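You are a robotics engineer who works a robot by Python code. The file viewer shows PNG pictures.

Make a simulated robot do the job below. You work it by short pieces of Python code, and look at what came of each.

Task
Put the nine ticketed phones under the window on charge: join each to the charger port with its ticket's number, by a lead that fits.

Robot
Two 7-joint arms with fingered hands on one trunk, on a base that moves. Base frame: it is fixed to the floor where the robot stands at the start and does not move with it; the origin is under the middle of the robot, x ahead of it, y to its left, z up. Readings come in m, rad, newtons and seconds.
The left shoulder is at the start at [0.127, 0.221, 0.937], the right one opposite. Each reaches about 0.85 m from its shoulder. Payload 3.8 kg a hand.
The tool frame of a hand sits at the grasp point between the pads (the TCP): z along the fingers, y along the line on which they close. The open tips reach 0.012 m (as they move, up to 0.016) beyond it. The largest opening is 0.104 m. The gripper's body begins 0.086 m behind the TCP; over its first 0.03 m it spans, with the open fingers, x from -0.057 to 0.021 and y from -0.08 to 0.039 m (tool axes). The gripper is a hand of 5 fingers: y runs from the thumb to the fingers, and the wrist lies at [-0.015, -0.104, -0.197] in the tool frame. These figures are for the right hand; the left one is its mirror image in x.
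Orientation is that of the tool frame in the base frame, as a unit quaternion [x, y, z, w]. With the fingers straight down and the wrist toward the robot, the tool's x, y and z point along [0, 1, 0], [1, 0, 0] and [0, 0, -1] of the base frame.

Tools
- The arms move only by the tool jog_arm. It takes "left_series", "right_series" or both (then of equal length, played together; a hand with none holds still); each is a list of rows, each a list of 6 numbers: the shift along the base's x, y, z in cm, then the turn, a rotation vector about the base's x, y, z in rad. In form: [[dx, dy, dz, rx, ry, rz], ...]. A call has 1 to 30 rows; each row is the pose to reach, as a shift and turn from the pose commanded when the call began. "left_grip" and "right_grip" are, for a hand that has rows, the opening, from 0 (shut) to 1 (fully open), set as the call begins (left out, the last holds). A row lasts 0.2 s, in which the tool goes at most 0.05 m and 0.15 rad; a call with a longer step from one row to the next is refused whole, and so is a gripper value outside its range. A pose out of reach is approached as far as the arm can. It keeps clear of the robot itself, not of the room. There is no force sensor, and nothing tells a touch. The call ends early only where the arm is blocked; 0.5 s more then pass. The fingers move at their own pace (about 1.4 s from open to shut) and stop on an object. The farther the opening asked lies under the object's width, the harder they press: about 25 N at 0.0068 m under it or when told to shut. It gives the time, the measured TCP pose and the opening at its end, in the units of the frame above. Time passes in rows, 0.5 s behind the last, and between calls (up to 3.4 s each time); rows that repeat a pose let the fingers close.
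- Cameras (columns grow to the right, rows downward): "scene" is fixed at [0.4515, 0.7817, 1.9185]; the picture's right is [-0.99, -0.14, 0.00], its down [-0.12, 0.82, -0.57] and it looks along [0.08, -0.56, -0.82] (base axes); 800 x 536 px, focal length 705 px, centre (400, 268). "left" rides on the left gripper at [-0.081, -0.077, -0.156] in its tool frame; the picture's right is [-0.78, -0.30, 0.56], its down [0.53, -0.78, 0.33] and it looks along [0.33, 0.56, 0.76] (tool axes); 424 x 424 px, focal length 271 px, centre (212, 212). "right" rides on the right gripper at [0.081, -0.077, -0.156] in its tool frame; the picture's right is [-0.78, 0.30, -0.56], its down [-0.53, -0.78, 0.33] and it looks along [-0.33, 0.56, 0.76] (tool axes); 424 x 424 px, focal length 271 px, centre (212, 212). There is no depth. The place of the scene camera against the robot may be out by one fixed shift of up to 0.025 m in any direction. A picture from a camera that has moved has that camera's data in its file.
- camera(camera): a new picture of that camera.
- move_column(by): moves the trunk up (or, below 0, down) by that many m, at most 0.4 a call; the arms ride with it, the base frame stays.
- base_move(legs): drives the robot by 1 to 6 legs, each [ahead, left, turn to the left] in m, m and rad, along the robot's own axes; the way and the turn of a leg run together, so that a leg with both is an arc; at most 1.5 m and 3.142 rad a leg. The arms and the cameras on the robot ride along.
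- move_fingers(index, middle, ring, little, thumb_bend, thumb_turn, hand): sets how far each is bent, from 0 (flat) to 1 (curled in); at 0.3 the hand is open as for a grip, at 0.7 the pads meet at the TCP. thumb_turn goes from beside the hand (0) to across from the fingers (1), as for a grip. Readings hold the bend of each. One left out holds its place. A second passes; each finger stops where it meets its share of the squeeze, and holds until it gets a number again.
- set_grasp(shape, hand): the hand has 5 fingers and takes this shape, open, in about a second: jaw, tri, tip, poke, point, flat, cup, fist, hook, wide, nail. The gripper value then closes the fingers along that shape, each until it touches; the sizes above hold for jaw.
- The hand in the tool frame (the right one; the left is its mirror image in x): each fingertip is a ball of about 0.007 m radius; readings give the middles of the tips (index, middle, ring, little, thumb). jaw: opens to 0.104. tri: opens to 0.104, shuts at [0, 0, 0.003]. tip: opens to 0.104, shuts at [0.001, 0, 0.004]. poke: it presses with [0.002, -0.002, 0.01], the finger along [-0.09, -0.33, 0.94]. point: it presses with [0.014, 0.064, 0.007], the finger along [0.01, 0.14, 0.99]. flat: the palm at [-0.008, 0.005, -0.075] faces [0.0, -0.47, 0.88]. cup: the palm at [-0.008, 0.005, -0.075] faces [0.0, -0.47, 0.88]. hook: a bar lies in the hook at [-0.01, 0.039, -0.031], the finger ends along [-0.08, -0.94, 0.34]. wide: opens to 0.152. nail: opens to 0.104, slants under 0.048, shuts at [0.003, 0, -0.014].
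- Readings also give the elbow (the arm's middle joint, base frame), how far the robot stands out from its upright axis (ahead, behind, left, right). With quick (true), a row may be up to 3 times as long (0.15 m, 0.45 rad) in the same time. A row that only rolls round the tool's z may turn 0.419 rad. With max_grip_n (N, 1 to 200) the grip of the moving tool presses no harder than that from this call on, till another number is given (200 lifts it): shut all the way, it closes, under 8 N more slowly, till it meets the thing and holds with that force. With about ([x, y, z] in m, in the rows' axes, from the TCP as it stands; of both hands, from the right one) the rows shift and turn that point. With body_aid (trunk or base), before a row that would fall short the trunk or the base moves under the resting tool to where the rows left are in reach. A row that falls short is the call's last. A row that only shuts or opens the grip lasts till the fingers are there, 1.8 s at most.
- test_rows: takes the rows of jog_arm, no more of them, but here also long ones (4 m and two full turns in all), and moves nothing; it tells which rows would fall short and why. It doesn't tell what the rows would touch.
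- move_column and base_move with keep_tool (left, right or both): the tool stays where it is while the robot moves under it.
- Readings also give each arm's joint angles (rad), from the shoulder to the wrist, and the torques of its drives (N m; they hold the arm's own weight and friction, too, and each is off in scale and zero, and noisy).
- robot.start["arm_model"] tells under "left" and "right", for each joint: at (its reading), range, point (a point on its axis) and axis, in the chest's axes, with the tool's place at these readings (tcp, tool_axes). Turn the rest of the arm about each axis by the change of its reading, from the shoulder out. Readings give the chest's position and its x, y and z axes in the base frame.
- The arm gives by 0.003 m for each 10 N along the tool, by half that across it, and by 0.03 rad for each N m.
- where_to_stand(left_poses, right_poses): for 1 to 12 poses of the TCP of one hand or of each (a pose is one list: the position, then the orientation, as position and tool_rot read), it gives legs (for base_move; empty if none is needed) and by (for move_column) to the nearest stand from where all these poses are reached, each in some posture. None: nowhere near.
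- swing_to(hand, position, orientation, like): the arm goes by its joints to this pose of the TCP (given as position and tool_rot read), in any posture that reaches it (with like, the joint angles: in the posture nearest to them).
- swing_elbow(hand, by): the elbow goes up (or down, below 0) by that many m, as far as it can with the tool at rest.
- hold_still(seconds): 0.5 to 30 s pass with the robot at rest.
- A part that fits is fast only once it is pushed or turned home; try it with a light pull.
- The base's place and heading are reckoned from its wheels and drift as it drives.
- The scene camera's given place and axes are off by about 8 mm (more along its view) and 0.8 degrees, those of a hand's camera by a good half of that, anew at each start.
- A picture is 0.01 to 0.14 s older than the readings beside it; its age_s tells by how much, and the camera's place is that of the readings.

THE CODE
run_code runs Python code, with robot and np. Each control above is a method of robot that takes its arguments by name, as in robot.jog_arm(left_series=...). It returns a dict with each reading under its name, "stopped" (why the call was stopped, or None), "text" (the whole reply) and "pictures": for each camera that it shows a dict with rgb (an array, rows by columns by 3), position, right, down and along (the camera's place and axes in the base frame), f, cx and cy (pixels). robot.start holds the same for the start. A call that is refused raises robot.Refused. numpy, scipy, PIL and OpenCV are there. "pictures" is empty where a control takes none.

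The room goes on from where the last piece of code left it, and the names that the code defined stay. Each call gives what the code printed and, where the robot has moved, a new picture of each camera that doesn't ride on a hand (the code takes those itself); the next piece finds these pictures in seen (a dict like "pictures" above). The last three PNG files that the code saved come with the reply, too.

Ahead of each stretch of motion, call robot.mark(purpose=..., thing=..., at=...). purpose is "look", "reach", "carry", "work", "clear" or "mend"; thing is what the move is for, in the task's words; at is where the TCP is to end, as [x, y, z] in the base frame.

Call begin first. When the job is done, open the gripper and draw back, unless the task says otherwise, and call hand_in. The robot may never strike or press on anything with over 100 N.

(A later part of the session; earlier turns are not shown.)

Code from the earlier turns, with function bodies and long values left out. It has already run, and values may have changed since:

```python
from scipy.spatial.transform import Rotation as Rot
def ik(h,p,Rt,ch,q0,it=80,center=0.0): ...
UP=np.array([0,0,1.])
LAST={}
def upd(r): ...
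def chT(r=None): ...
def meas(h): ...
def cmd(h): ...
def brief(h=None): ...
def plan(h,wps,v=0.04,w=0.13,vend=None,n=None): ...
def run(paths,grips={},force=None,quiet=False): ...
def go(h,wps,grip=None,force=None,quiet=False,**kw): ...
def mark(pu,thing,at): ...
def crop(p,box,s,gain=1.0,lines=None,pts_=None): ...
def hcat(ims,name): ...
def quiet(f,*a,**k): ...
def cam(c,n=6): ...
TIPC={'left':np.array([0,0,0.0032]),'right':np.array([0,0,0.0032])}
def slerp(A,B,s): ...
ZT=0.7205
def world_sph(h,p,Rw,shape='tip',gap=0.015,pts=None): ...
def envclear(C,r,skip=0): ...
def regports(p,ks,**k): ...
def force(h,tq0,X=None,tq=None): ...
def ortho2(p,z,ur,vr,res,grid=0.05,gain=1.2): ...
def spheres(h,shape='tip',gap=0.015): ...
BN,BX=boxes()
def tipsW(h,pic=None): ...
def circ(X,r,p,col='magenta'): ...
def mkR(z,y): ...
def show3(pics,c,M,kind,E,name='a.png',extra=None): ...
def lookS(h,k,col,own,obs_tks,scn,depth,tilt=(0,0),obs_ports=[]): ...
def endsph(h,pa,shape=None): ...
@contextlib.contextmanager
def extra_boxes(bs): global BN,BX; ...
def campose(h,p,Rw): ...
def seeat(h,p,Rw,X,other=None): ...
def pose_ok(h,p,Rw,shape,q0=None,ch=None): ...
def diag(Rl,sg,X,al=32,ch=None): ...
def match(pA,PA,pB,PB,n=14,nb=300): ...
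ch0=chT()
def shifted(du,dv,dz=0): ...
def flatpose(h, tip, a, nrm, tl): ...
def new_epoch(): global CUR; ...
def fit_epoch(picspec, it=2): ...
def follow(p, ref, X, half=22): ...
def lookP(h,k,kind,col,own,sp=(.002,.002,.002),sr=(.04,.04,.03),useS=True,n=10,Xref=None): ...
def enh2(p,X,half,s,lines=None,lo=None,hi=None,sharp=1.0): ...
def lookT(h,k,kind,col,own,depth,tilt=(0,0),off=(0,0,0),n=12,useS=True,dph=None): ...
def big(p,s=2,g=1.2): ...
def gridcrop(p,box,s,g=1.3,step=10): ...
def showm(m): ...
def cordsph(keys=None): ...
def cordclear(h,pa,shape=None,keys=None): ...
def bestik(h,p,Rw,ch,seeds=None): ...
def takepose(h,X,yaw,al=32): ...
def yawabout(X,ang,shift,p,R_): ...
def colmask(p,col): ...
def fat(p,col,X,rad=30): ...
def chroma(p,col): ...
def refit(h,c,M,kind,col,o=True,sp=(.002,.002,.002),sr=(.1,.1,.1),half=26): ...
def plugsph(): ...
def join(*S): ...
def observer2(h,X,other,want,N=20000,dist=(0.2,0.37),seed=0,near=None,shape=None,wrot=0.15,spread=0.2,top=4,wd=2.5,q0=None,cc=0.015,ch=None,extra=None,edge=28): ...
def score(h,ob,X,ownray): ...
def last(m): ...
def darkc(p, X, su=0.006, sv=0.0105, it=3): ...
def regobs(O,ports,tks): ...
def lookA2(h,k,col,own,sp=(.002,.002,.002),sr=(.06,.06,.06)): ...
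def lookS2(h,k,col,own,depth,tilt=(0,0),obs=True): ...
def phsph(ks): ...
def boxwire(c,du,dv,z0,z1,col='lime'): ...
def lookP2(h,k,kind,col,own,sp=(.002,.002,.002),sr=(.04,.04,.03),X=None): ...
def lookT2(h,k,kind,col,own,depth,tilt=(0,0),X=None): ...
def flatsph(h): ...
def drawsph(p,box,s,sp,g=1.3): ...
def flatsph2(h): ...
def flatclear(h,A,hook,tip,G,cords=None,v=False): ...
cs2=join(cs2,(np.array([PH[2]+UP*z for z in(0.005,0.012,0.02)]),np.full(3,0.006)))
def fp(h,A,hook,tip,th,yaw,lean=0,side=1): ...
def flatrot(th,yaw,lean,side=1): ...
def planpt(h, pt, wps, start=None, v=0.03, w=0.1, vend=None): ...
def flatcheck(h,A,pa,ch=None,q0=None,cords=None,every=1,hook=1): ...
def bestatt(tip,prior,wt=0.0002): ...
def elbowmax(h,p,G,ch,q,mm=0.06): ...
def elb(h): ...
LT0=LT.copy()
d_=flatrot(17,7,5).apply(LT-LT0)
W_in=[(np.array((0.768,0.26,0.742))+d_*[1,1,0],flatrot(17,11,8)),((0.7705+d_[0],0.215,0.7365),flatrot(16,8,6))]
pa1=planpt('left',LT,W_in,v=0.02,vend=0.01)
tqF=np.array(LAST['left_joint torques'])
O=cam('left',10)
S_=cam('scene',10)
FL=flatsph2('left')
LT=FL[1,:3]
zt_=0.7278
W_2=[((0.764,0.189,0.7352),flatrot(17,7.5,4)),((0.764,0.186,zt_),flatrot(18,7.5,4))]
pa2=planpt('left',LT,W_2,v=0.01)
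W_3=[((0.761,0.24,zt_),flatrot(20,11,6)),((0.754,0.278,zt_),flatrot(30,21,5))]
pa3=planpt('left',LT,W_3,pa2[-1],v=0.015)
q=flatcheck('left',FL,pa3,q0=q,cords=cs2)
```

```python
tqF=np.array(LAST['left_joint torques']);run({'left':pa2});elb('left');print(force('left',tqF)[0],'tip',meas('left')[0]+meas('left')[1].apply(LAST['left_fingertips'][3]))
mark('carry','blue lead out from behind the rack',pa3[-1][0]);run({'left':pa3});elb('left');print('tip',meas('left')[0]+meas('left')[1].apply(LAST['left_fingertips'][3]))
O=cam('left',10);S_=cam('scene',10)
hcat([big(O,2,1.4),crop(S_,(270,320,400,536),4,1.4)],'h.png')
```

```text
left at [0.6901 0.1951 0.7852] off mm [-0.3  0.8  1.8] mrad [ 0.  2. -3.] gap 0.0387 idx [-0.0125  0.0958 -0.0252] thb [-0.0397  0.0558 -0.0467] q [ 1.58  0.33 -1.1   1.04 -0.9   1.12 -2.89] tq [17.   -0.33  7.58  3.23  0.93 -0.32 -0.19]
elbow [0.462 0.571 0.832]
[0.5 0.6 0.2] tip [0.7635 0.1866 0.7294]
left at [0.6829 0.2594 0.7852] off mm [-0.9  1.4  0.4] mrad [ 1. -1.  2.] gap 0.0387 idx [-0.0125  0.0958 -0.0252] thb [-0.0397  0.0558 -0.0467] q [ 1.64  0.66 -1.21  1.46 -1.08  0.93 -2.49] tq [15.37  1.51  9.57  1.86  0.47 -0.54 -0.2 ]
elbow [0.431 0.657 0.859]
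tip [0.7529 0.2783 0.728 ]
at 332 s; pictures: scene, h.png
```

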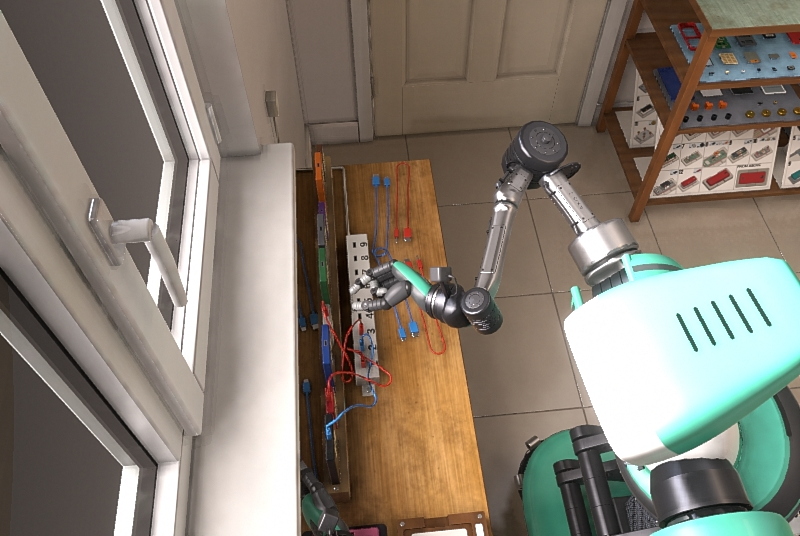

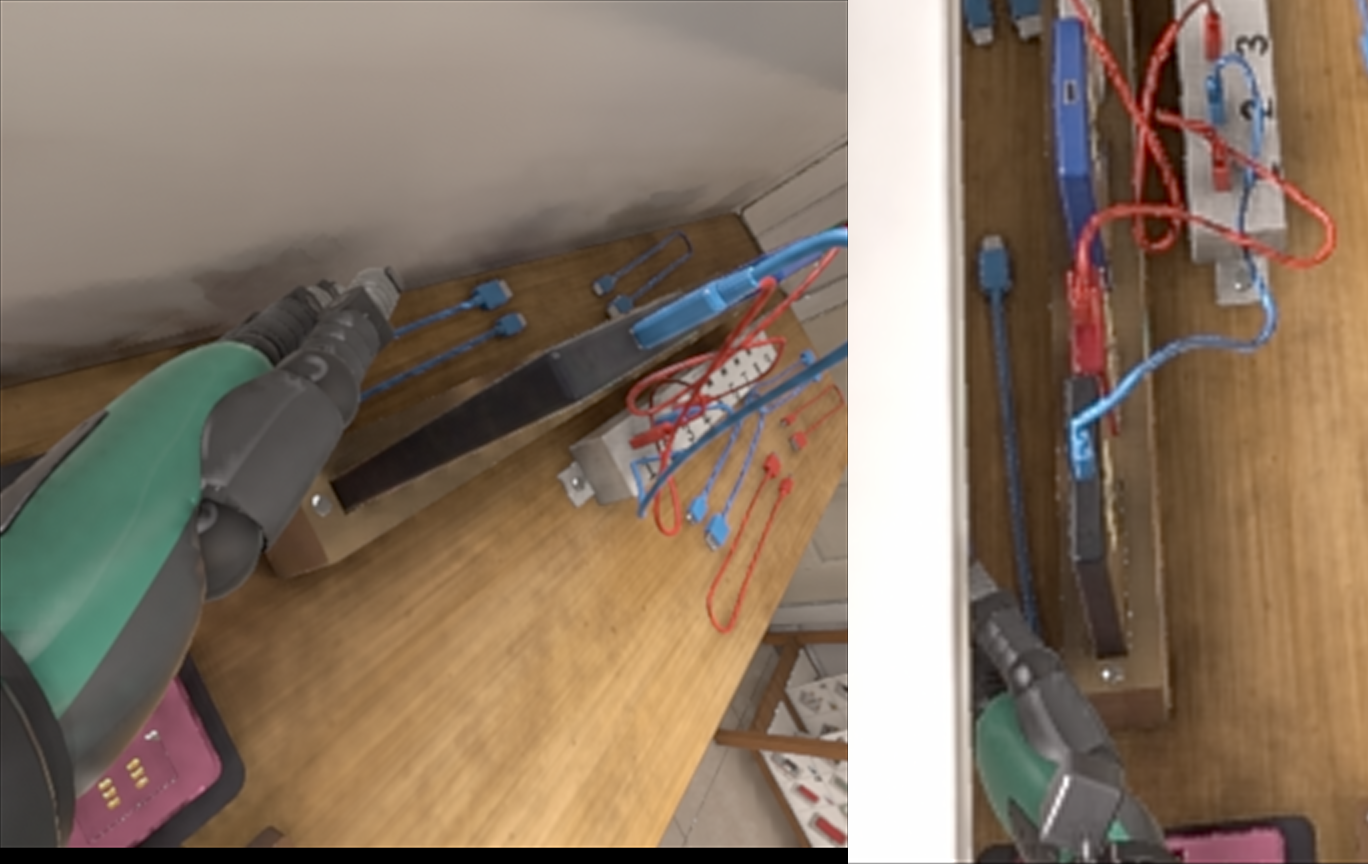

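```python
W_4=[((0.747,0.298,zt_),flatrot(36,38,7)),((0.733,0.306,zt_),flatrot(37,56,2)),((0.705,0.308,zt_),flatrot(36,74,-3)),((0.67,0.307,zt_),flatrot(36,80,-4)),((0.63,0.30,zt_),flatrot(36,82,-4))]
pa4=planpt('left',LT,W_4,v=0.015,w=0.1);q=flatcheck('left',FL,pa4,cords=cs2)
```

```text
0 [0.753 0.282 0.728] e0.000 m0.60 table 4(0) rack 17(17) wall 11(2) sill 15(35) other 11(19) ph2 16(45) cord 66
1 [0.751 0.289 0.728] e0.000 m0.77 table 3(0) rack 17(17) wall 10(2) other 9(19) ph2 15(45) cord 66
2 [0.749 0.295 0.728] e0.000 m0.87 table 2(0) rack 16(1) wall 8(2) other 8(18) ph2 15(45) cord 67
3 [0.746 0.299 0.728] e0.000 m0.81 table 2(0) rack 15(1) wall 7(2) other 6(18) ph2 16(45) cord 66
4 [0.743 0.302 0.728] e0.000 m0.75 table 1(0) rack 14(1) wall 7(3) other 4(18) ph2 17(45) cord 66
5 [0.739 0.304 0.728] e0.000 m0.70 table 1(0) rack 13(1) wall 6(3) other 4(18) ph2 18(45) cord 67
6 [0.735 0.306 0.728] e0.000 m0.66 table 1(0) rack 12(1) wall 7(3) other 3(18) cord 67
7 [0.73  0.306 0.728] e0.000 m0.61 table 1(0) rack 11(1) wall 10(3) other 4(18) cord 68
8 [0.725 0.307 0.728] e0.000 m0.56 table 1(0) rack 12(1) wall 13(3) other 4(18) cord 68
9 [0.718 0.308 0.728] e0.000 m0.50 table 1(0) rack 12(1) other 5(18) cord 69
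10 [0.709 0.308 0.728] e0.000 m0.39 table 0(0) rack 12(1) other 6(18) cord 71
11 [0.695 0.308 0.728] e0.000 m0.30 table 0(0) rack 12(1) other 8(18) cord 74
12 [0.68  0.307 0.728] e0.000 m0.26 table 0(0) rack 13(1) other 7(13) cord 78
13 [0.666 0.307 0.728] e0.000 m0.23 table 0(0) other 8(13) cord 83
14 [0.651 0.305 0.728] e0.000 m0.22 table 0(0) other 9(13) cord 87
15 [0.637 0.302 0.728] e0.000 m0.21 table 0(0) rack 16(3) other 12(13) cord 91
16 [0.63  0.3   0.728] e0.000 m0.21 table 0(0) rack 14(3) other 14(13) cord 93
at 332 s; pictures: none, as the robot has not moved
```

```python
W_4=[((0.747,0.297,zt_),flatrot(33,38,7)),((0.733,0.305,zt_),flatrot(34,56,2)),((0.705,0.307,zt_),flatrot(32,74,-3)),((0.67,0.306,zt_),flatrot(31,80,-4)),((0.63,0.298,zt_),flatrot(31,82,-4))]
pa4=planpt('left',LT,W_4,v=0.015,w=0.1);q=flatcheck('left',FL,pa4,cords=cs2,every=3)
mark('carry','blue lead out from behind the rack',pa4[-1][0]);run({'left':pa4});elb('left');print('tip',meas('left')[0]+meas('left')[1].apply(LAST['left_fingertips'][3]))
O=cam('left',10);S_=cam('scene',10)
hcat([big(O,2,1.4),crop(S_,(270,380,470,536),5,1.4)],'h.png')
```

```text
0 [0.753 0.282 0.728] e0.000 m0.59 table 5(0) rack 17(17) wall 11(2) sill 17(35) other 10(19) ph2 16(45) cord 66
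3 [0.745 0.299 0.728] e0.000 m0.77 table 4(0) rack 15(1) wall 8(2) other 5(18) ph2 15(45) cord 69
6 [0.735 0.305 0.728] e0.000 m0.62 table 2(0) rack 11(1) wall 9(3) other 3(18) cord 70
9 [0.718 0.307 0.728] e0.000 m0.38 table 2(0) rack 11(1) other 5(18) cord 72
12 [0.679 0.306 0.728] e0.000 m0.10 table 3(0) rack 12(1) other 8(13) cord 82
15 [0.637 0.3   0.728] e0.000 m0.04 table 3(0) rack 14(2) other 14(13) cord 92
16 [0.63  0.298 0.728] e0.000 m0.05 table 3(0) rack 13(3) other 15(14) cord 94
left at [0.6209 0.2355 0.7929] off mm [-0.1  1.5 -1.3] mrad [-2.  1.  2.] gap 0.0387 idx [-0.0125  0.0958 -0.0252] thb [-0.0397  0.0558 -0.0467] q [ 1.59  0.7  -1.4   2.33 -2.85  1.32 -0.12] tq [11.69  0.63  7.92  1.44 -1.1  -0.31 -0.16]
elbow [0.418 0.667 0.847]
tip [0.6302 0.3001 0.7261]
at 336 s; pictures: scene, h.png
```

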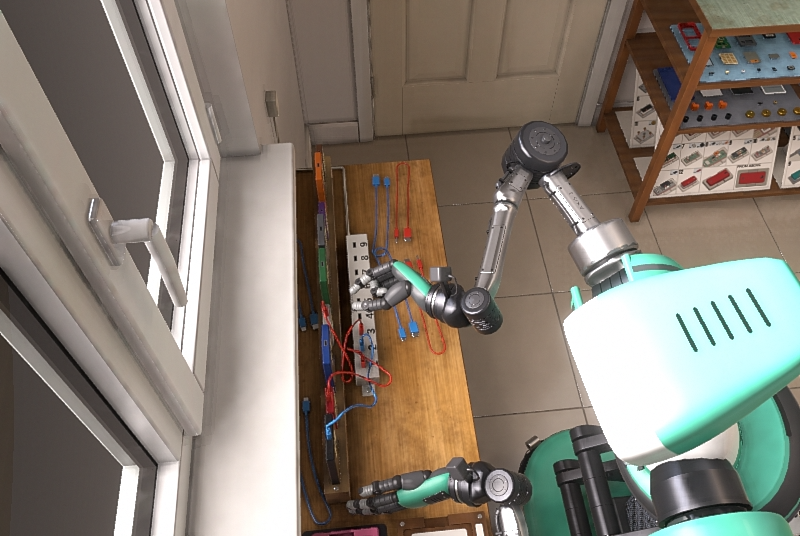

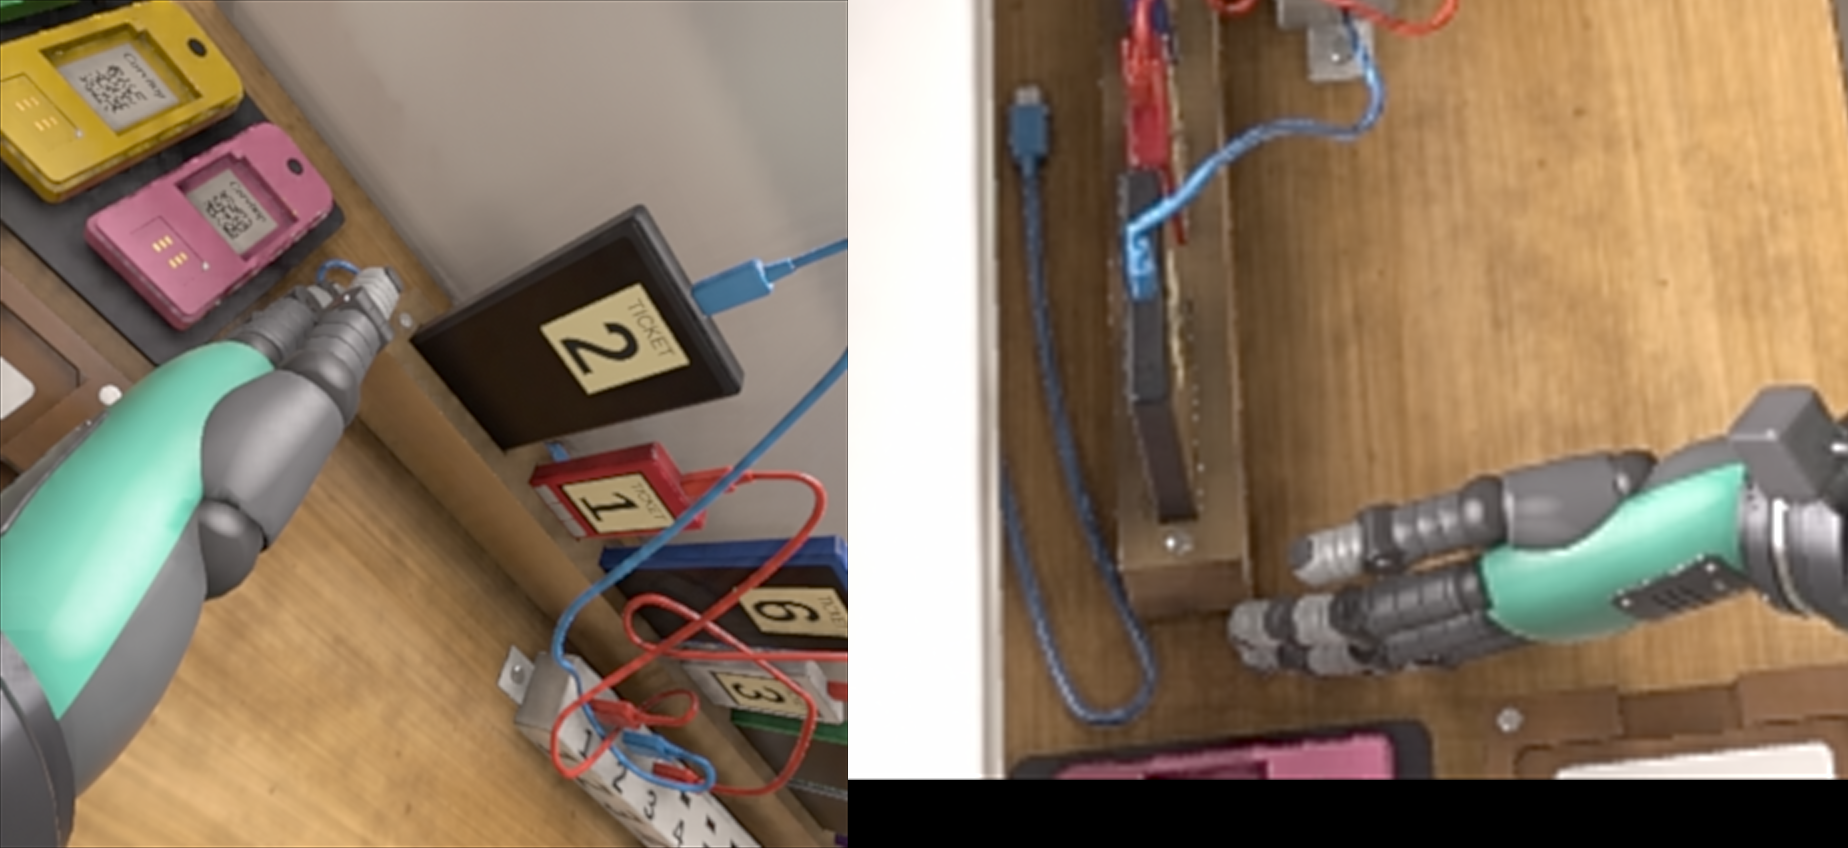

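```python
quiet(regports,S_,[7,8,9],sp=0.001,sr=0.0001);ortho2(S_,ZT+0.002,(0.66,0.78),(0.2,0.35),0.0002,0.01,1.6).save('a.png')
BX[BN.index('other')][[2,5]]=[0.337,0.743]
RT=FL[0,:3]
for tip in((0.739,0.307,0.7275),(0.70,0.307,0.7275)):
    res=[]
    for th in range(46,64,3):
        for yaw in range(60,100,5):
            for lean in range(-20,16,5):
                G=flatrot(th,yaw,lean);m,lo=flatclear('left',FL,0,tip,G,cs2)
                if lo>0.0045:
                    res.append((round(m,4),th,yaw,lean,round(lo,4)))
    res.sort(reverse=True)
    for r in res[:6]:
        G=flatrot(*r[1:4]);q,e,m,pts=ik('left',np.array(tip)-G.apply(RT),G,chT(),LAST['left_joint angles'],40,0.3);print(r,'e%.3f m%.2f'%(e,m),np.round(q,2))
```

```text
(np.float64(0.0139), 52, 60, -5, np.float64(0.0054)) e0.000 m0.71 [ 1.85  0.68 -1.37  1.8  -1.84  1.02 -0.93]
(np.float64(0.013), 49, 60, -5, np.float64(0.0066)) e0.000 m0.66 [ 1.83  0.71 -1.37  1.85 -1.9   0.96 -0.91]
(np.float64(0.0125), 49, 65, 0, np.float64(0.0059)) e0.000 m0.65 [ 1.85  0.69 -1.39  1.86 -1.97  1.01 -0.85]
(np.float64(0.0123), 49, 60, -10, np.float64(0.0064)) e0.000 m0.66 [ 1.82  0.72 -1.35  1.85 -1.92  0.96 -0.82]
(np.float64(0.0122), 52, 60, 0, np.float64(0.0056)) e0.000 m0.71 [ 1.87  0.68 -1.39  1.8  -1.83  1.02 -1.02]
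(np.float64(0.0122), 46, 60, -10, np.float64(0.006)) e0.000 m0.62 [ 1.8   0.75 -1.36  1.9  -1.98  0.9  -0.8 ]
(np.float64(0.0115), 52, 75, -15, np.float64(0.0048)) e0.000 m0.54 [ 1.84  0.66 -1.37  1.98 -2.16  1.16 -0.27]
(np.float64(0.0115), 49, 75, -15, np.float64(0.006)) e0.000 m0.49 [ 1.81  0.68 -1.37  2.02 -2.24  1.14 -0.24]
(np.float64(0.0115), 49, 70, -20, np.float64(0.0055)) e0.000 m0.49 [ 1.78  0.72 -1.33  2.03 -2.2   1.09 -0.28]
(np.float64(0.0115), 46, 80, -10, np.float64(0.006)) e0.000 m0.46 [ 1.84  0.66 -1.42  2.05 -2.35  1.18 -0.17]
(np.float64(0.0115), 46, 75, -15, np.float64(0.007)) e0.000 m0.45 [ 1.79  0.7  -1.37  2.07 -2.32  1.12 -0.21]
(np.float64(0.0115), 46, 70, -20, np.float64(0.0067)) e0.000 m0.44 [ 1.75  0.75 -1.33  2.07 -2.28  1.06 -0.25]
at 336 s; pictures: a.png
```

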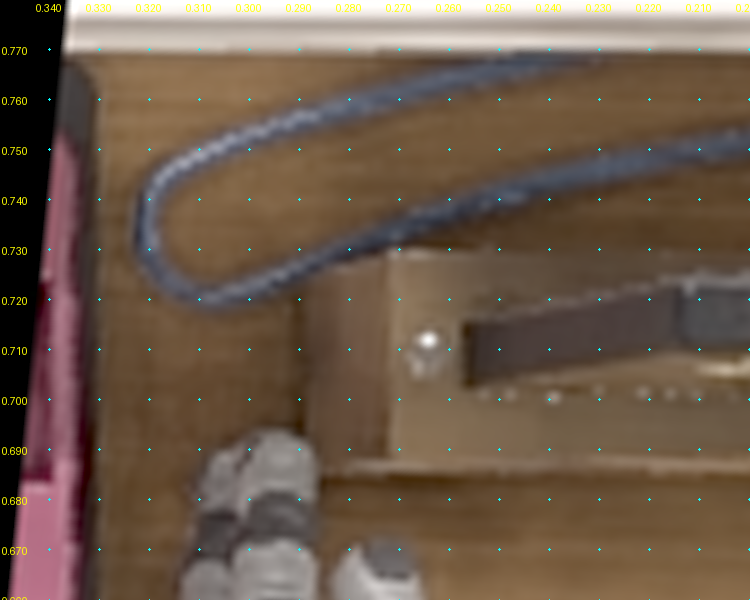

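```python
GH=flatrot(52,68,-8);t,Rt=cmd('left');r0=t+Rt.apply(RT)
W_5=[(r0+[0.008,0.004,0.012],slerp(Rt,GH,0.3)),((0.71,0.307,0.741),slerp(Rt,GH,0.9)),((0.734,0.3075,0.738),GH),((0.735,0.3075,0.730),GH)]
pa=planpt('left',RT,W_5,v=0.018,vend=0.005);q=flatcheck('left',FL,pa,cords=cs2,hook=0,every=2)
mark('mend','blue lead out from behind the rack',pa[-1][0]);run({'left':pa});tqF=np.array(LAST['left_joint torques'])
def ringtip(h='left',i=2): return meas(h)[0]+meas(h)[1].apply(LAST[h+'_fingertips'][i])
print(ringtip())
t,Rt=cmd('left');go('left',[(t-UP*0.006,Rt)],v=0.003);print(force('left',tqF,ringtip()),ringtip(),LAST['left_fingertips'])
S_=cam('scene',10);crop(S_,(280,460,400,536),8,1.4).save('a.png')
```

```text
0 [0.664 0.31  0.737] e0.000 m0.14 table 8(1) rack 14(2) other 18(13) cord 88
2 [0.684 0.31  0.742] e0.000 m0.35 rack 12(3) cord 70
4 [0.718 0.307 0.741] e0.000 m0.59 rack 8(1) ph2 15(45) cord 53
6 [0.735 0.308 0.733] e0.000 m0.68 table 10(2) rack 9(1) ph2 16(24) cord 50
7 [0.735 0.308 0.73 ] e0.000 m0.68 table 7(2) rack 9(1) other 18(13) ph2 16(24) cord 51
left at [0.7058 0.2381 0.8037] off mm [0.2 0.1 0.4] mrad [-4.  3. -4.] gap 0.0387 idx [-0.0125  0.0958 -0.0252] thb [-0.0397  0.0558 -0.0467] q [ 1.75  0.63 -1.24  1.84 -2.04  1.14 -0.7 ] tq [14.23 -0.02  8.83  1.   -0.66 -0.71 -0.06]
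[0.7353 0.3071 0.73  ]
left at [0.7051 0.2388 0.8003] off mm [-0.5  0.8  3. ] mrad [ 1. -1.  2.] gap 0.0387 idx [-0.0125  0.0958 -0.0252] thb [-0.0397  0.0558 -0.0467] q [ 1.76  0.63 -1.27  1.84 -2.04  1.13 -0.68] tq [13.02  0.37  6.98 -0.15 -0.46 -0.18 -0.01]
(array([-1.1, -0.6,  3.8]), array([ 0.65, -0.35, -0.17, -0.29,  0.1 ,  0.04, -0.01])) [0.7368 0.3075 0.7281] [[-0.0125, 0.0958, -0.0252], [0.0111, 0.1059, -0.0181], [0.0306, 0.0974, -0.0226], [0.0522, 0.0713, -0.0301], [-0.0397, 0.0558, -0.0467]]
at 339 s; pictures: scene, a.png
```

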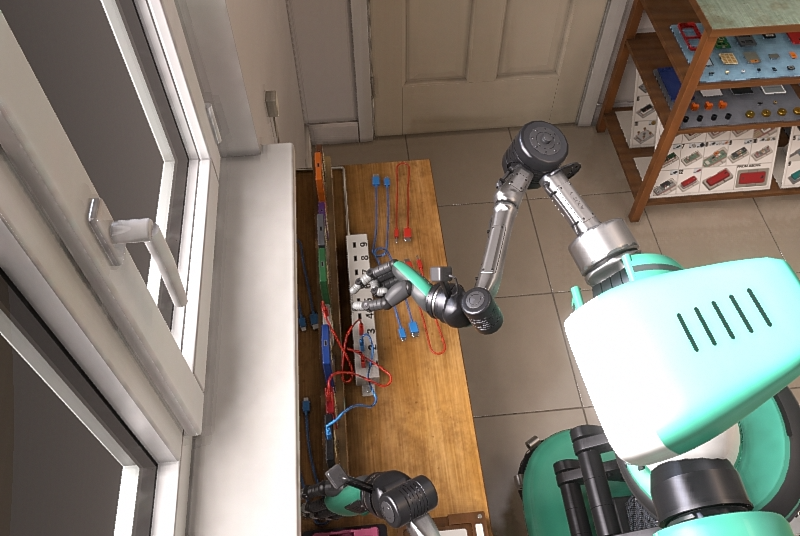

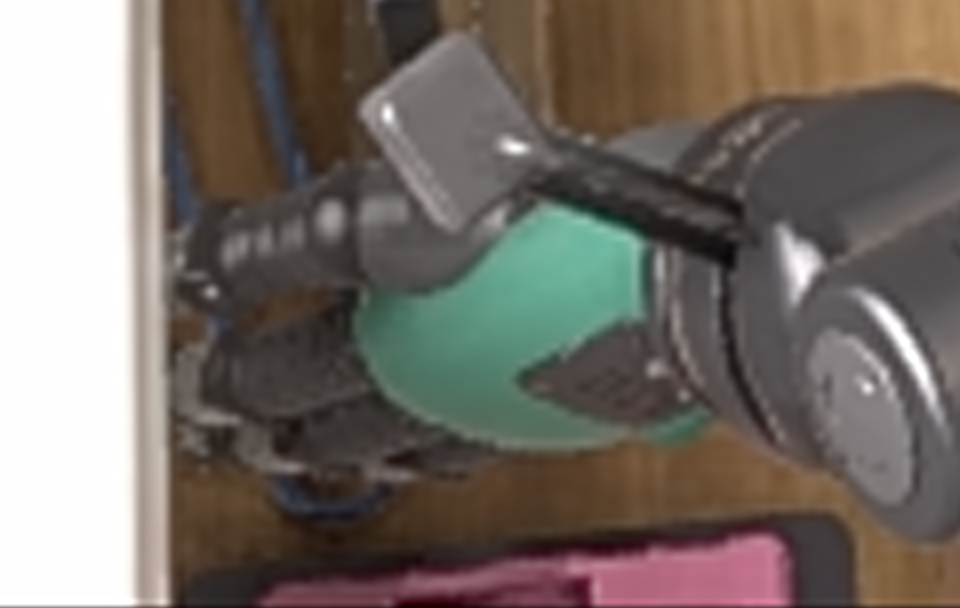

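```python
t,Rt=cmd('left');pa=plan('left',[(t+[-0.065,0.0,0],Rt)],v=0.01);q=flatcheck('left',FL,pa,cords=cs2,hook=0,every=3)
mark('carry','blue lead out from behind the rack',pa[-1][0]);run({'left':pa});print(force('left',tqF,ringtip()),ringtip())
O=cam('left',10);S_=cam('scene',10)
hcat([big(O,2,1.4),crop(S_,(270,380,470,536),5,1.4)],'h.png')
```

```text
0 [0.73  0.308 0.724] e0.000 m0.66 table 1(2) rack 9(1) other 17(14) ph2 16(24) cord 53
3 [0.703 0.308 0.724] e0.000 m0.55 table 1(2) rack 8(2) other 17(14) ph2 14(44) cord 62
6 [0.675 0.308 0.724] e0.000 m0.44 table 1(2) rack 6(3) other 17(14) ph2 14(43) cord 75
7 [0.67  0.308 0.724] e0.000 m0.42 table 1(2) rack 6(3) other 17(14) ph2 14(43) cord 77
left at [0.6395 0.2361 0.7972] off mm [-1.1 -2.  -0.1] mrad [ 2. -6. -2.] gap 0.0387 idx [-0.0125  0.0958 -0.0252] thb [-0.0397  0.0558 -0.0467] q [ 1.73  0.72 -1.27  2.1  -2.12  1.19 -0.52] tq [10.54  0.49  6.86  0.93  0.13 -0.06  0.12]
(array([ 1.2, -0.6,  4.8]), array([-1.13,  0.17,  0.48,  0.09, -0.01,  0.  , -0.03])) [0.674  0.3057 0.7265]
at 341 s; pictures: scene, h.png
```

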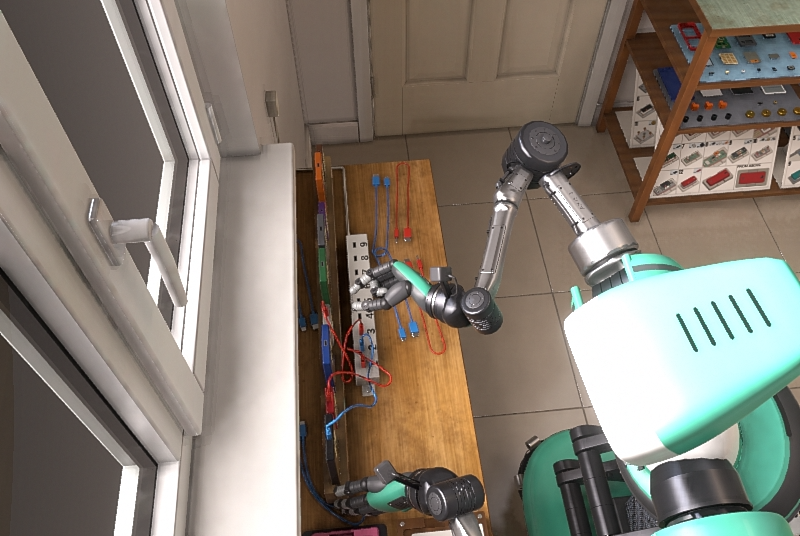

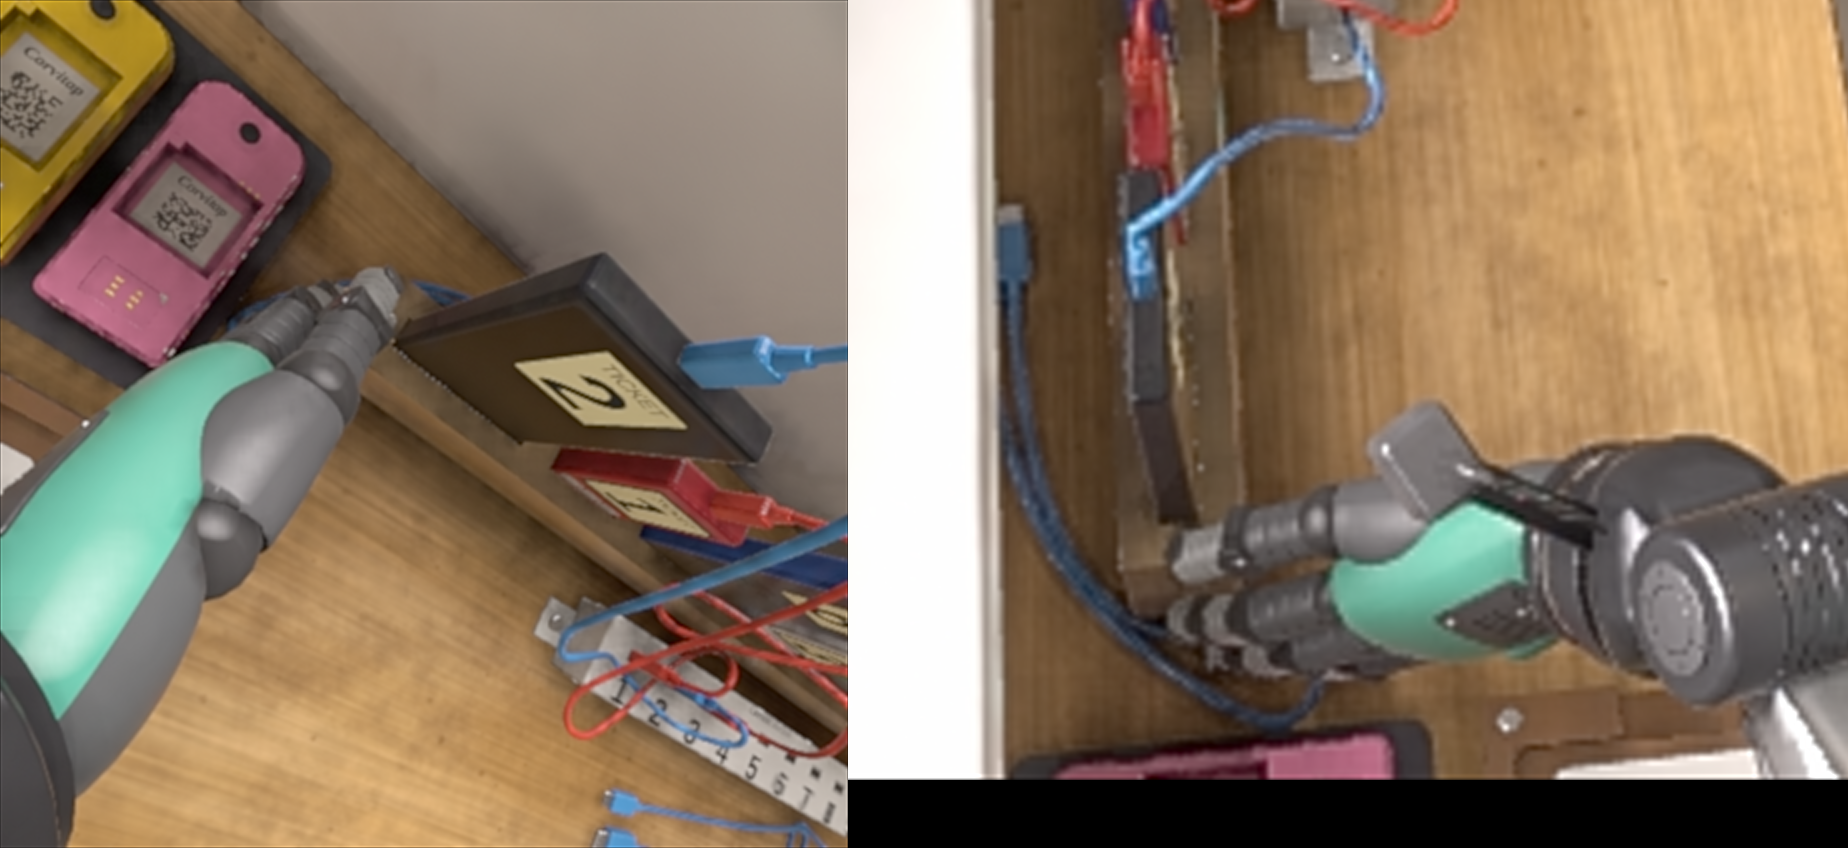

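```python
t,Rt=cmd('left');pa=plan('left',[(t+[-0.10,0.0,0.0003],Rt)],v=0.012);q=flatcheck('left',FL,pa,cords=cs2,hook=0,every=4)
run({'left':pa});print(force('left',tqF,ringtip()),ringtip())
O=cam('left',10);S_=cam('scene',10)
hcat([big(O,2,1.4),crop(S_,(270,380,470,536),5,1.4)],'h.png')
```

```text
0 [0.664 0.307 0.724] e0.000 m0.40 table 1(2) rack 6(3) other 17(14) ph2 15(43) cord 79
4 [0.62  0.307 0.724] e0.000 m0.25 table 1(2) other 17(14) cord 103
8 [0.576 0.307 0.724] e0.000 m0.10 table 2(2) other 17(14) cord 131
9 [0.57  0.307 0.724] e0.000 m0.08 table 2(2) other 17(14) cord 132
left at [0.5399 0.2389 0.7993] off mm [-0.7  0.9  1.7] mrad [-1. -2. -2.] gap 0.0387 idx [-0.0125  0.0958 -0.0252] thb [-0.0397  0.0558 -0.0467] q [ 1.71  0.8  -1.28  2.44 -2.2   1.31 -0.27] tq [ 9.33  0.68  6.67  0.1  -0.33 -0.29 -0.03]
(array([-2.9,  0.8,  8.3]), array([-2.35,  0.06,  0.58,  0.45, -0.2 ,  0.08, -0.09])) [0.573  0.3086 0.7273]
at 344 s; pictures: scene, h.png
```

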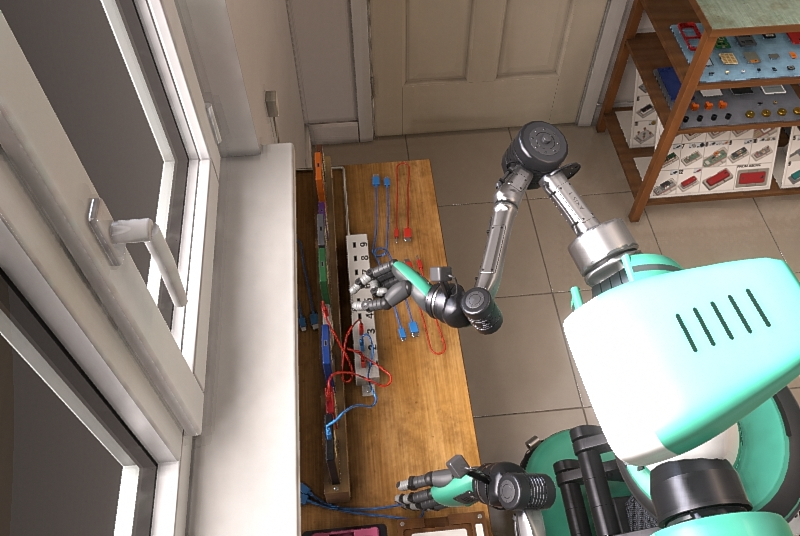

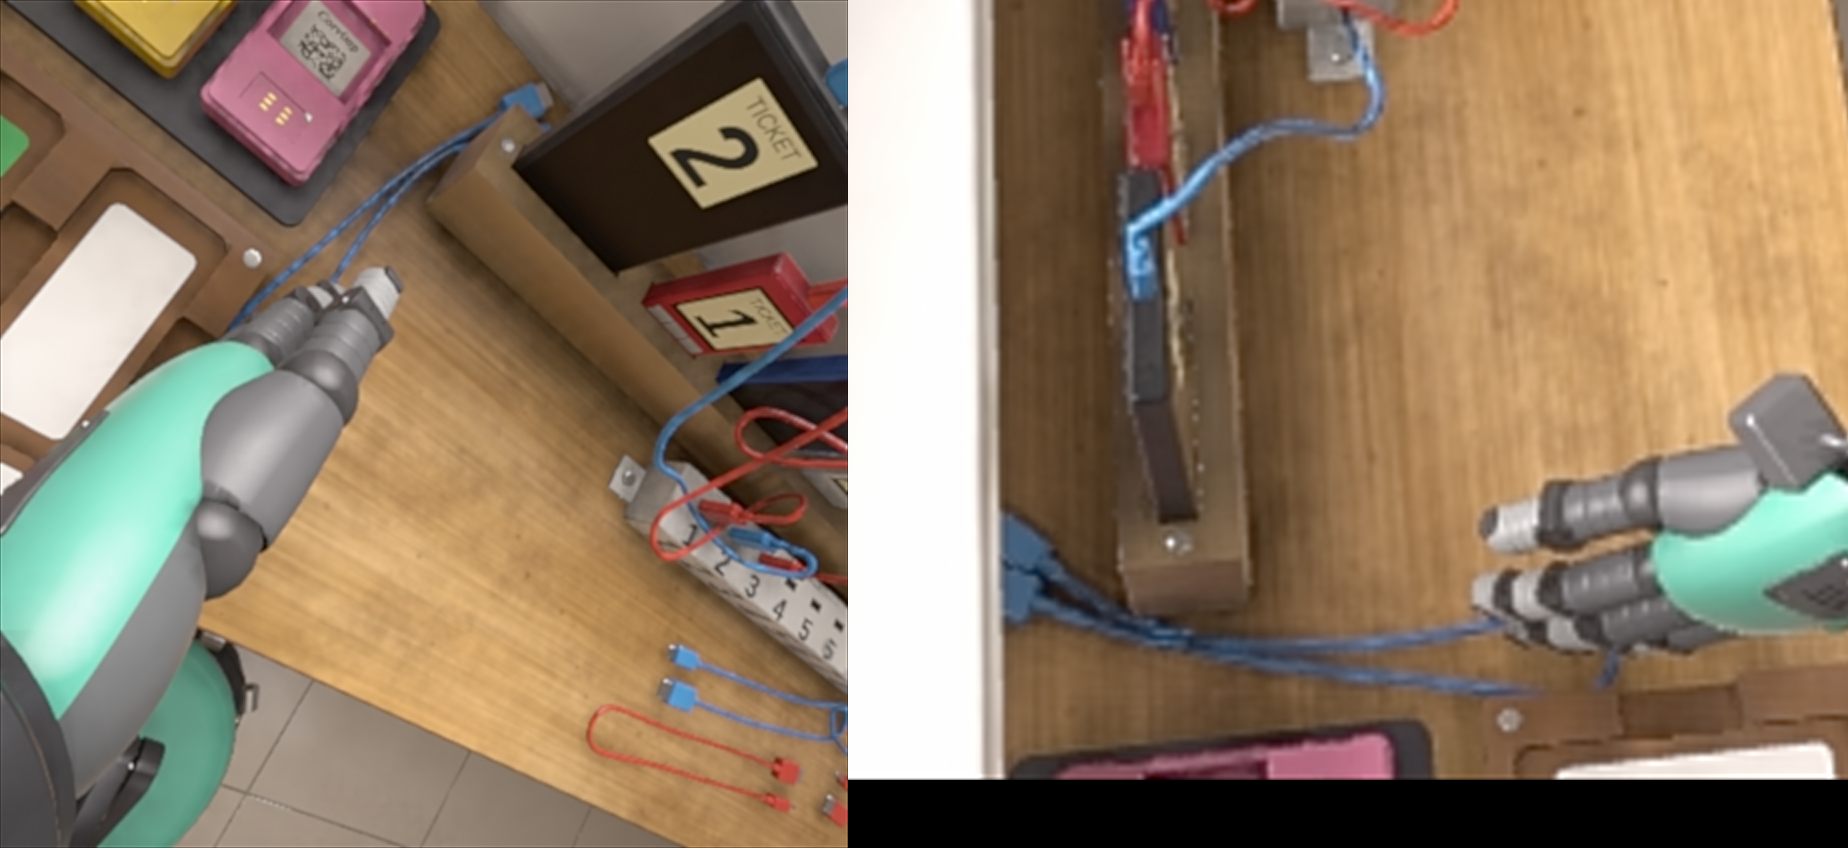

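```python
mark('carry','blue lead out from behind the rack',meas('left')[0]+[-0.085,-0.235,0])
r=upd(robot.base_move(legs=[[-0.075,0.0,0.0],[-0.01,-0.235,0.0]]));print(r['text'][:300]);new_epoch();brief();print(ringtip())
O=cam('left',10);P=cam('right',10);S_=cam('scene',10)
hcat([big(O,2,1.4),big(P)],'h.png')
```

```text
clock: 346.4
left_position: [0.4427, 0.1122, 0.7988]
left_tool_rot: [0.14, 0.838, -0.44, 0.291]
left_finger_gap: 0.0387
left_shape: fingers
left_bend: [0.0, 0.0, 0.01, 0.09, 0.7, 0.0]
left_fingertips: [[-0.0125, 0.0958, -0.0252], [0.0111, 0.1059, -0.0181], [0.0289, 0.0972, -0.023], [0.0522, 0.0713, 
left at [0.4566 0.0114 0.7988] off mm [0. 0. 0.] mrad [0. 0. 0.] gap 0.0387 idx [-0.0125  0.0958 -0.0252] thb [-0.0397  0.0558 -0.0467] q [ 1.71  0.8  -1.27  2.44 -2.19  1.31 -0.27] tq [ 9.7   0.53  7.24  0.12 -0.54 -0.24 -0.11]
right at [ 0.5611 -0.2183  0.922 ] off mm [0. 0. 0.] mrad [0. 0. 0.] gap 0.0183 idx [0.0002 0.0171 0.003 ] thb [ 0.0004 -0.0173  0.0024] q [ 2.68  1.15 -2.05  2.45 -2.46  1.78 -0.01] tq [ 7.65 -5.12  6.37 -1.48 -0.76  0.38  0.01]
[0.4896 0.0796 0.7276]
at 346 s; pictures: scene, h.png
```

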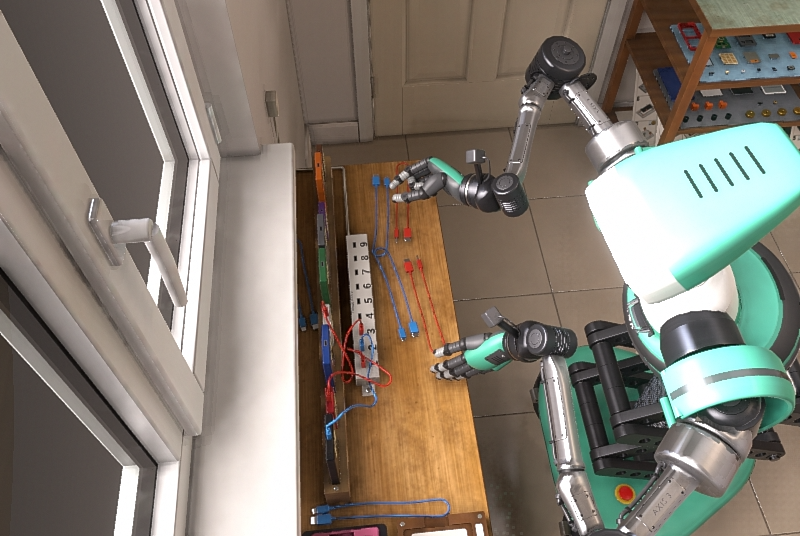

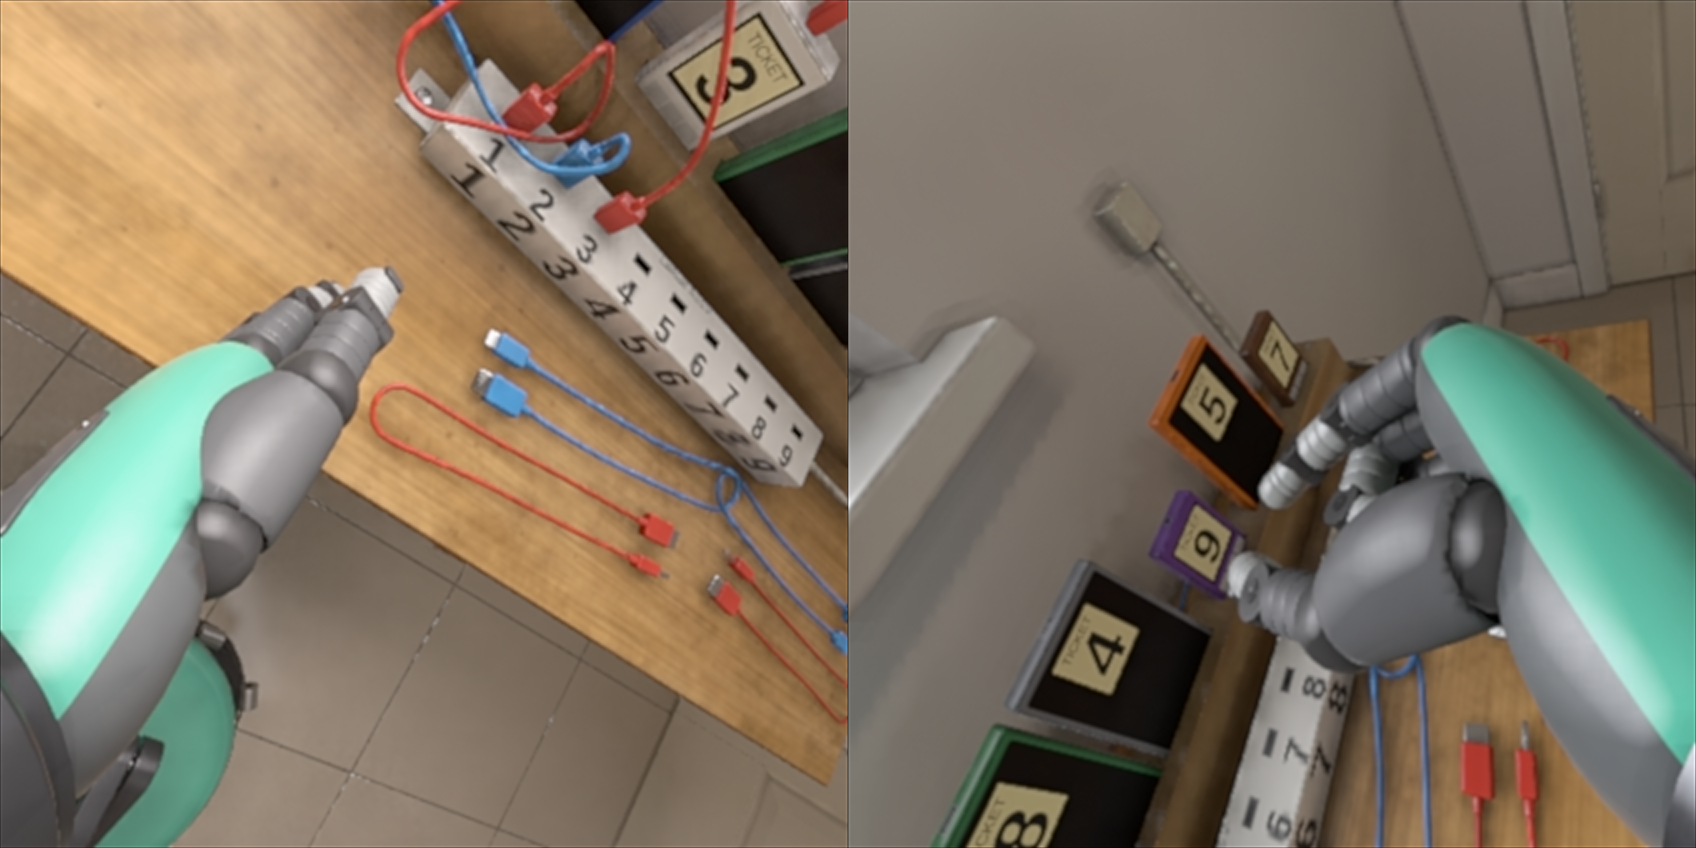

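```python
fit_epoch([(P,[4,9,5,7],[6,7,8]),(O,[3],[4,5,6,7,8,9])]);print(chT()[0]-ch0[0])
quiet(regports,S_,[5,6,7,8,9],sp=0.001,sr=0.0001);ortho2(S_,ZT+0.002,(0.44,0.78),(0.22,0.37),0.0003,0.02,1.5).rotate(90,expand=True).save('a.png')
```

```text
EP [-0.0017  0.0025  0.001 ] [('right', ('tk', 4), [0.3, 0.1]), ('right', ('tk', 9), [-0.1, 0.2]), ('right', ('tk', 5), [-0.0, -0.1]), ('right', ('tk', 7), [0.0, 0.1]), ('right', ('port', 6), [0.2, -0.4]), ('right', ('port', 7), [0.1, -0.1]), ('right', ('port', 8), [0.1, -0.1]), ('left', ('tk', 3), [-0.1, -0.9]), ('left', ('port', 4), [-0.1, 0.1]), ('left', ('port', 5), [-0.1, -0.0]), ('left', ('port', 6), [-0.0, -0.0]), ('left', ('port', 7), [0.0, -0.0]), ('left', ('port', 8), [-0.1, -0.0]), ('left', ('port', 9), [-0.0, -0.0])]
[-0.0183  0.0497 -0.0017]
at 346 s; pictures: a.png
```

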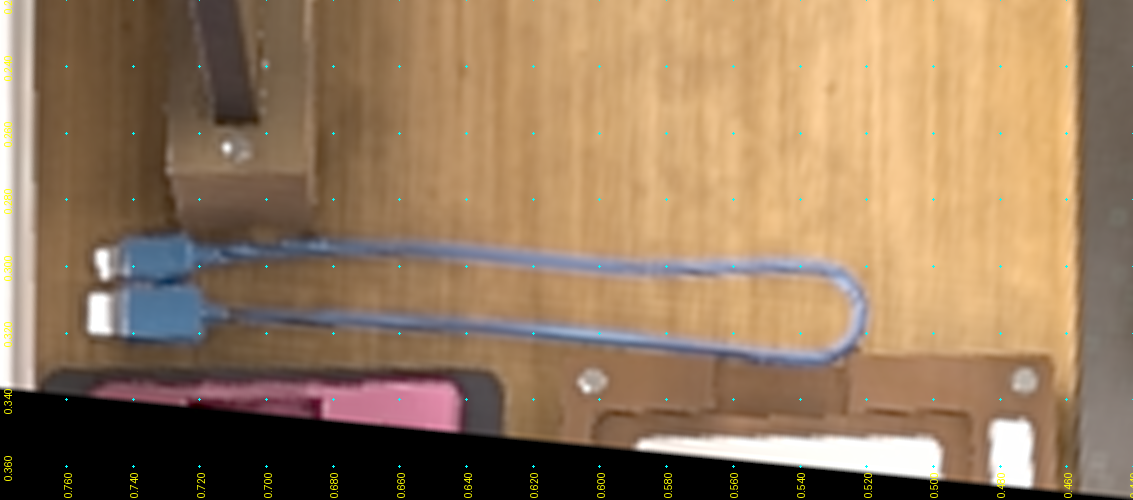

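```python
IDX=np.array([0,0.0595,0.0025]);G0=mkR([0,0,-1],[1,0,0])
def gy(yaw,pitch=0,roll=0): return Rot.from_euler('z',yaw,degrees=True)*Rot.from_euler('y',-pitch,degrees=True)*Rot.from_euler('x',-roll,degrees=True)*G0
def openmodel(h):
    A=spheres(h,'tip',0.105);A[0,:3]=IDX;A[1,:3]=(0,0.058,-0.018);A[2,:3]=(0,0.05,-0.042);A[3,:3]=(0,-0.06,0.002);A[4,:3]=(0,-0.055,-0.025);return A
OM=openmodel('left')
for X,yaw,pitch,roll in[((0.535,0.311,0.7275),0,-5,0),((0.535,0.311,0.7275),-20,-8,0),((0.535,0.311,0.7275),-40,-12,0),((0.46,0.30,0.7275),-40,-5,0),((0.385,0.295,0.724),-75,0,0),((0.385,0.295,0.724),-90,0,0),((0.385,0.295,0.724),-75,0,15)]:
    G=gy(yaw,pitch,roll);p=np.array(X)-G.apply(IDX);q,e,m=bestik('left',p,G,chT());C,r=world_sph('left',p,G,OM);print(X,yaw,pitch,roll,'e%.3f m%.2f'%(e,m),np.round(q,2),envclear(C,r,1),'thumb',np.round(C[3],3))
for yaw in(-70,-90):
    G=gy(yaw);p=np.array([0.44,0.312,0.722])-G.apply(TIPC['left']);q,e,m=bestik('left',p,G,chT());print(yaw,'e%.3f m%.2f'%(e,m),np.round(q,2),envclear(*world_sph('left',p,G,'tip',0.014)))
```

```text
(0.535, 0.311, 0.7275) 0 -5 0 e0.000 m0.12 [ 1.69  1.5  -1.24  2.39 -2.02  1.26 -2.19] (0.0066, 7, 'other') thumb [0.416 0.311 0.738]
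(0.535, 0.311, 0.7275) -20 -8 0 e0.000 m0.25 [ 1.69  1.55 -1.22  2.26 -1.74  1.14 -2.74] (0.0057, 6, 'other') thumb [0.424 0.351 0.745]
(0.535, 0.311, 0.7275) -40 -12 0 e0.010 m0.00 [ 1.5   1.46 -0.99  2.08 -1.53  1.24  3.  ] (0.0077, 6, 'other') thumb [0.446 0.386 0.753]
(0.46, 0.3, 0.7275) -40 -5 0 e0.000 m0.11 [ 0.66  2.26 -0.48  2.4  -0.9   0.45  2.69] (0.0145, 7, 'other') thumb [0.369 0.376 0.738]
(0.385, 0.295, 0.724) -75 0 0 e0.000 m0.21 [ 1.26  1.98 -1.01  2.3  -0.84  0.96  1.95] (0.0452, 8, 'other') thumb [0.354 0.41  0.724]
(0.385, 0.295, 0.724) -90 0 0 e0.000 m0.35 [ 1.39  1.78 -1.06  2.16 -0.9   1.21  1.83] (0.0319, 8, 'other') thumb [0.385 0.414 0.724]
(0.385, 0.295, 0.724) -75 0 15 e0.000 m0.40 [ 1.35  1.77 -1.06  2.12 -0.84  1.24  2.13] (0.0331, 14, 'other') thumb [0.354 0.41  0.724]
-70 e0.000 m0.33 [ 1.43  1.63 -1.06  2.18 -1.13  1.02  2.34] (0.0032, 0, 'table')
-90 e0.000 m0.47 [ 1.6   1.5  -1.2   2.05 -1.03  1.24  2.02] (0.0076, 3, 'table')
at 346 s; pictures: none, as the robot has not moved
```

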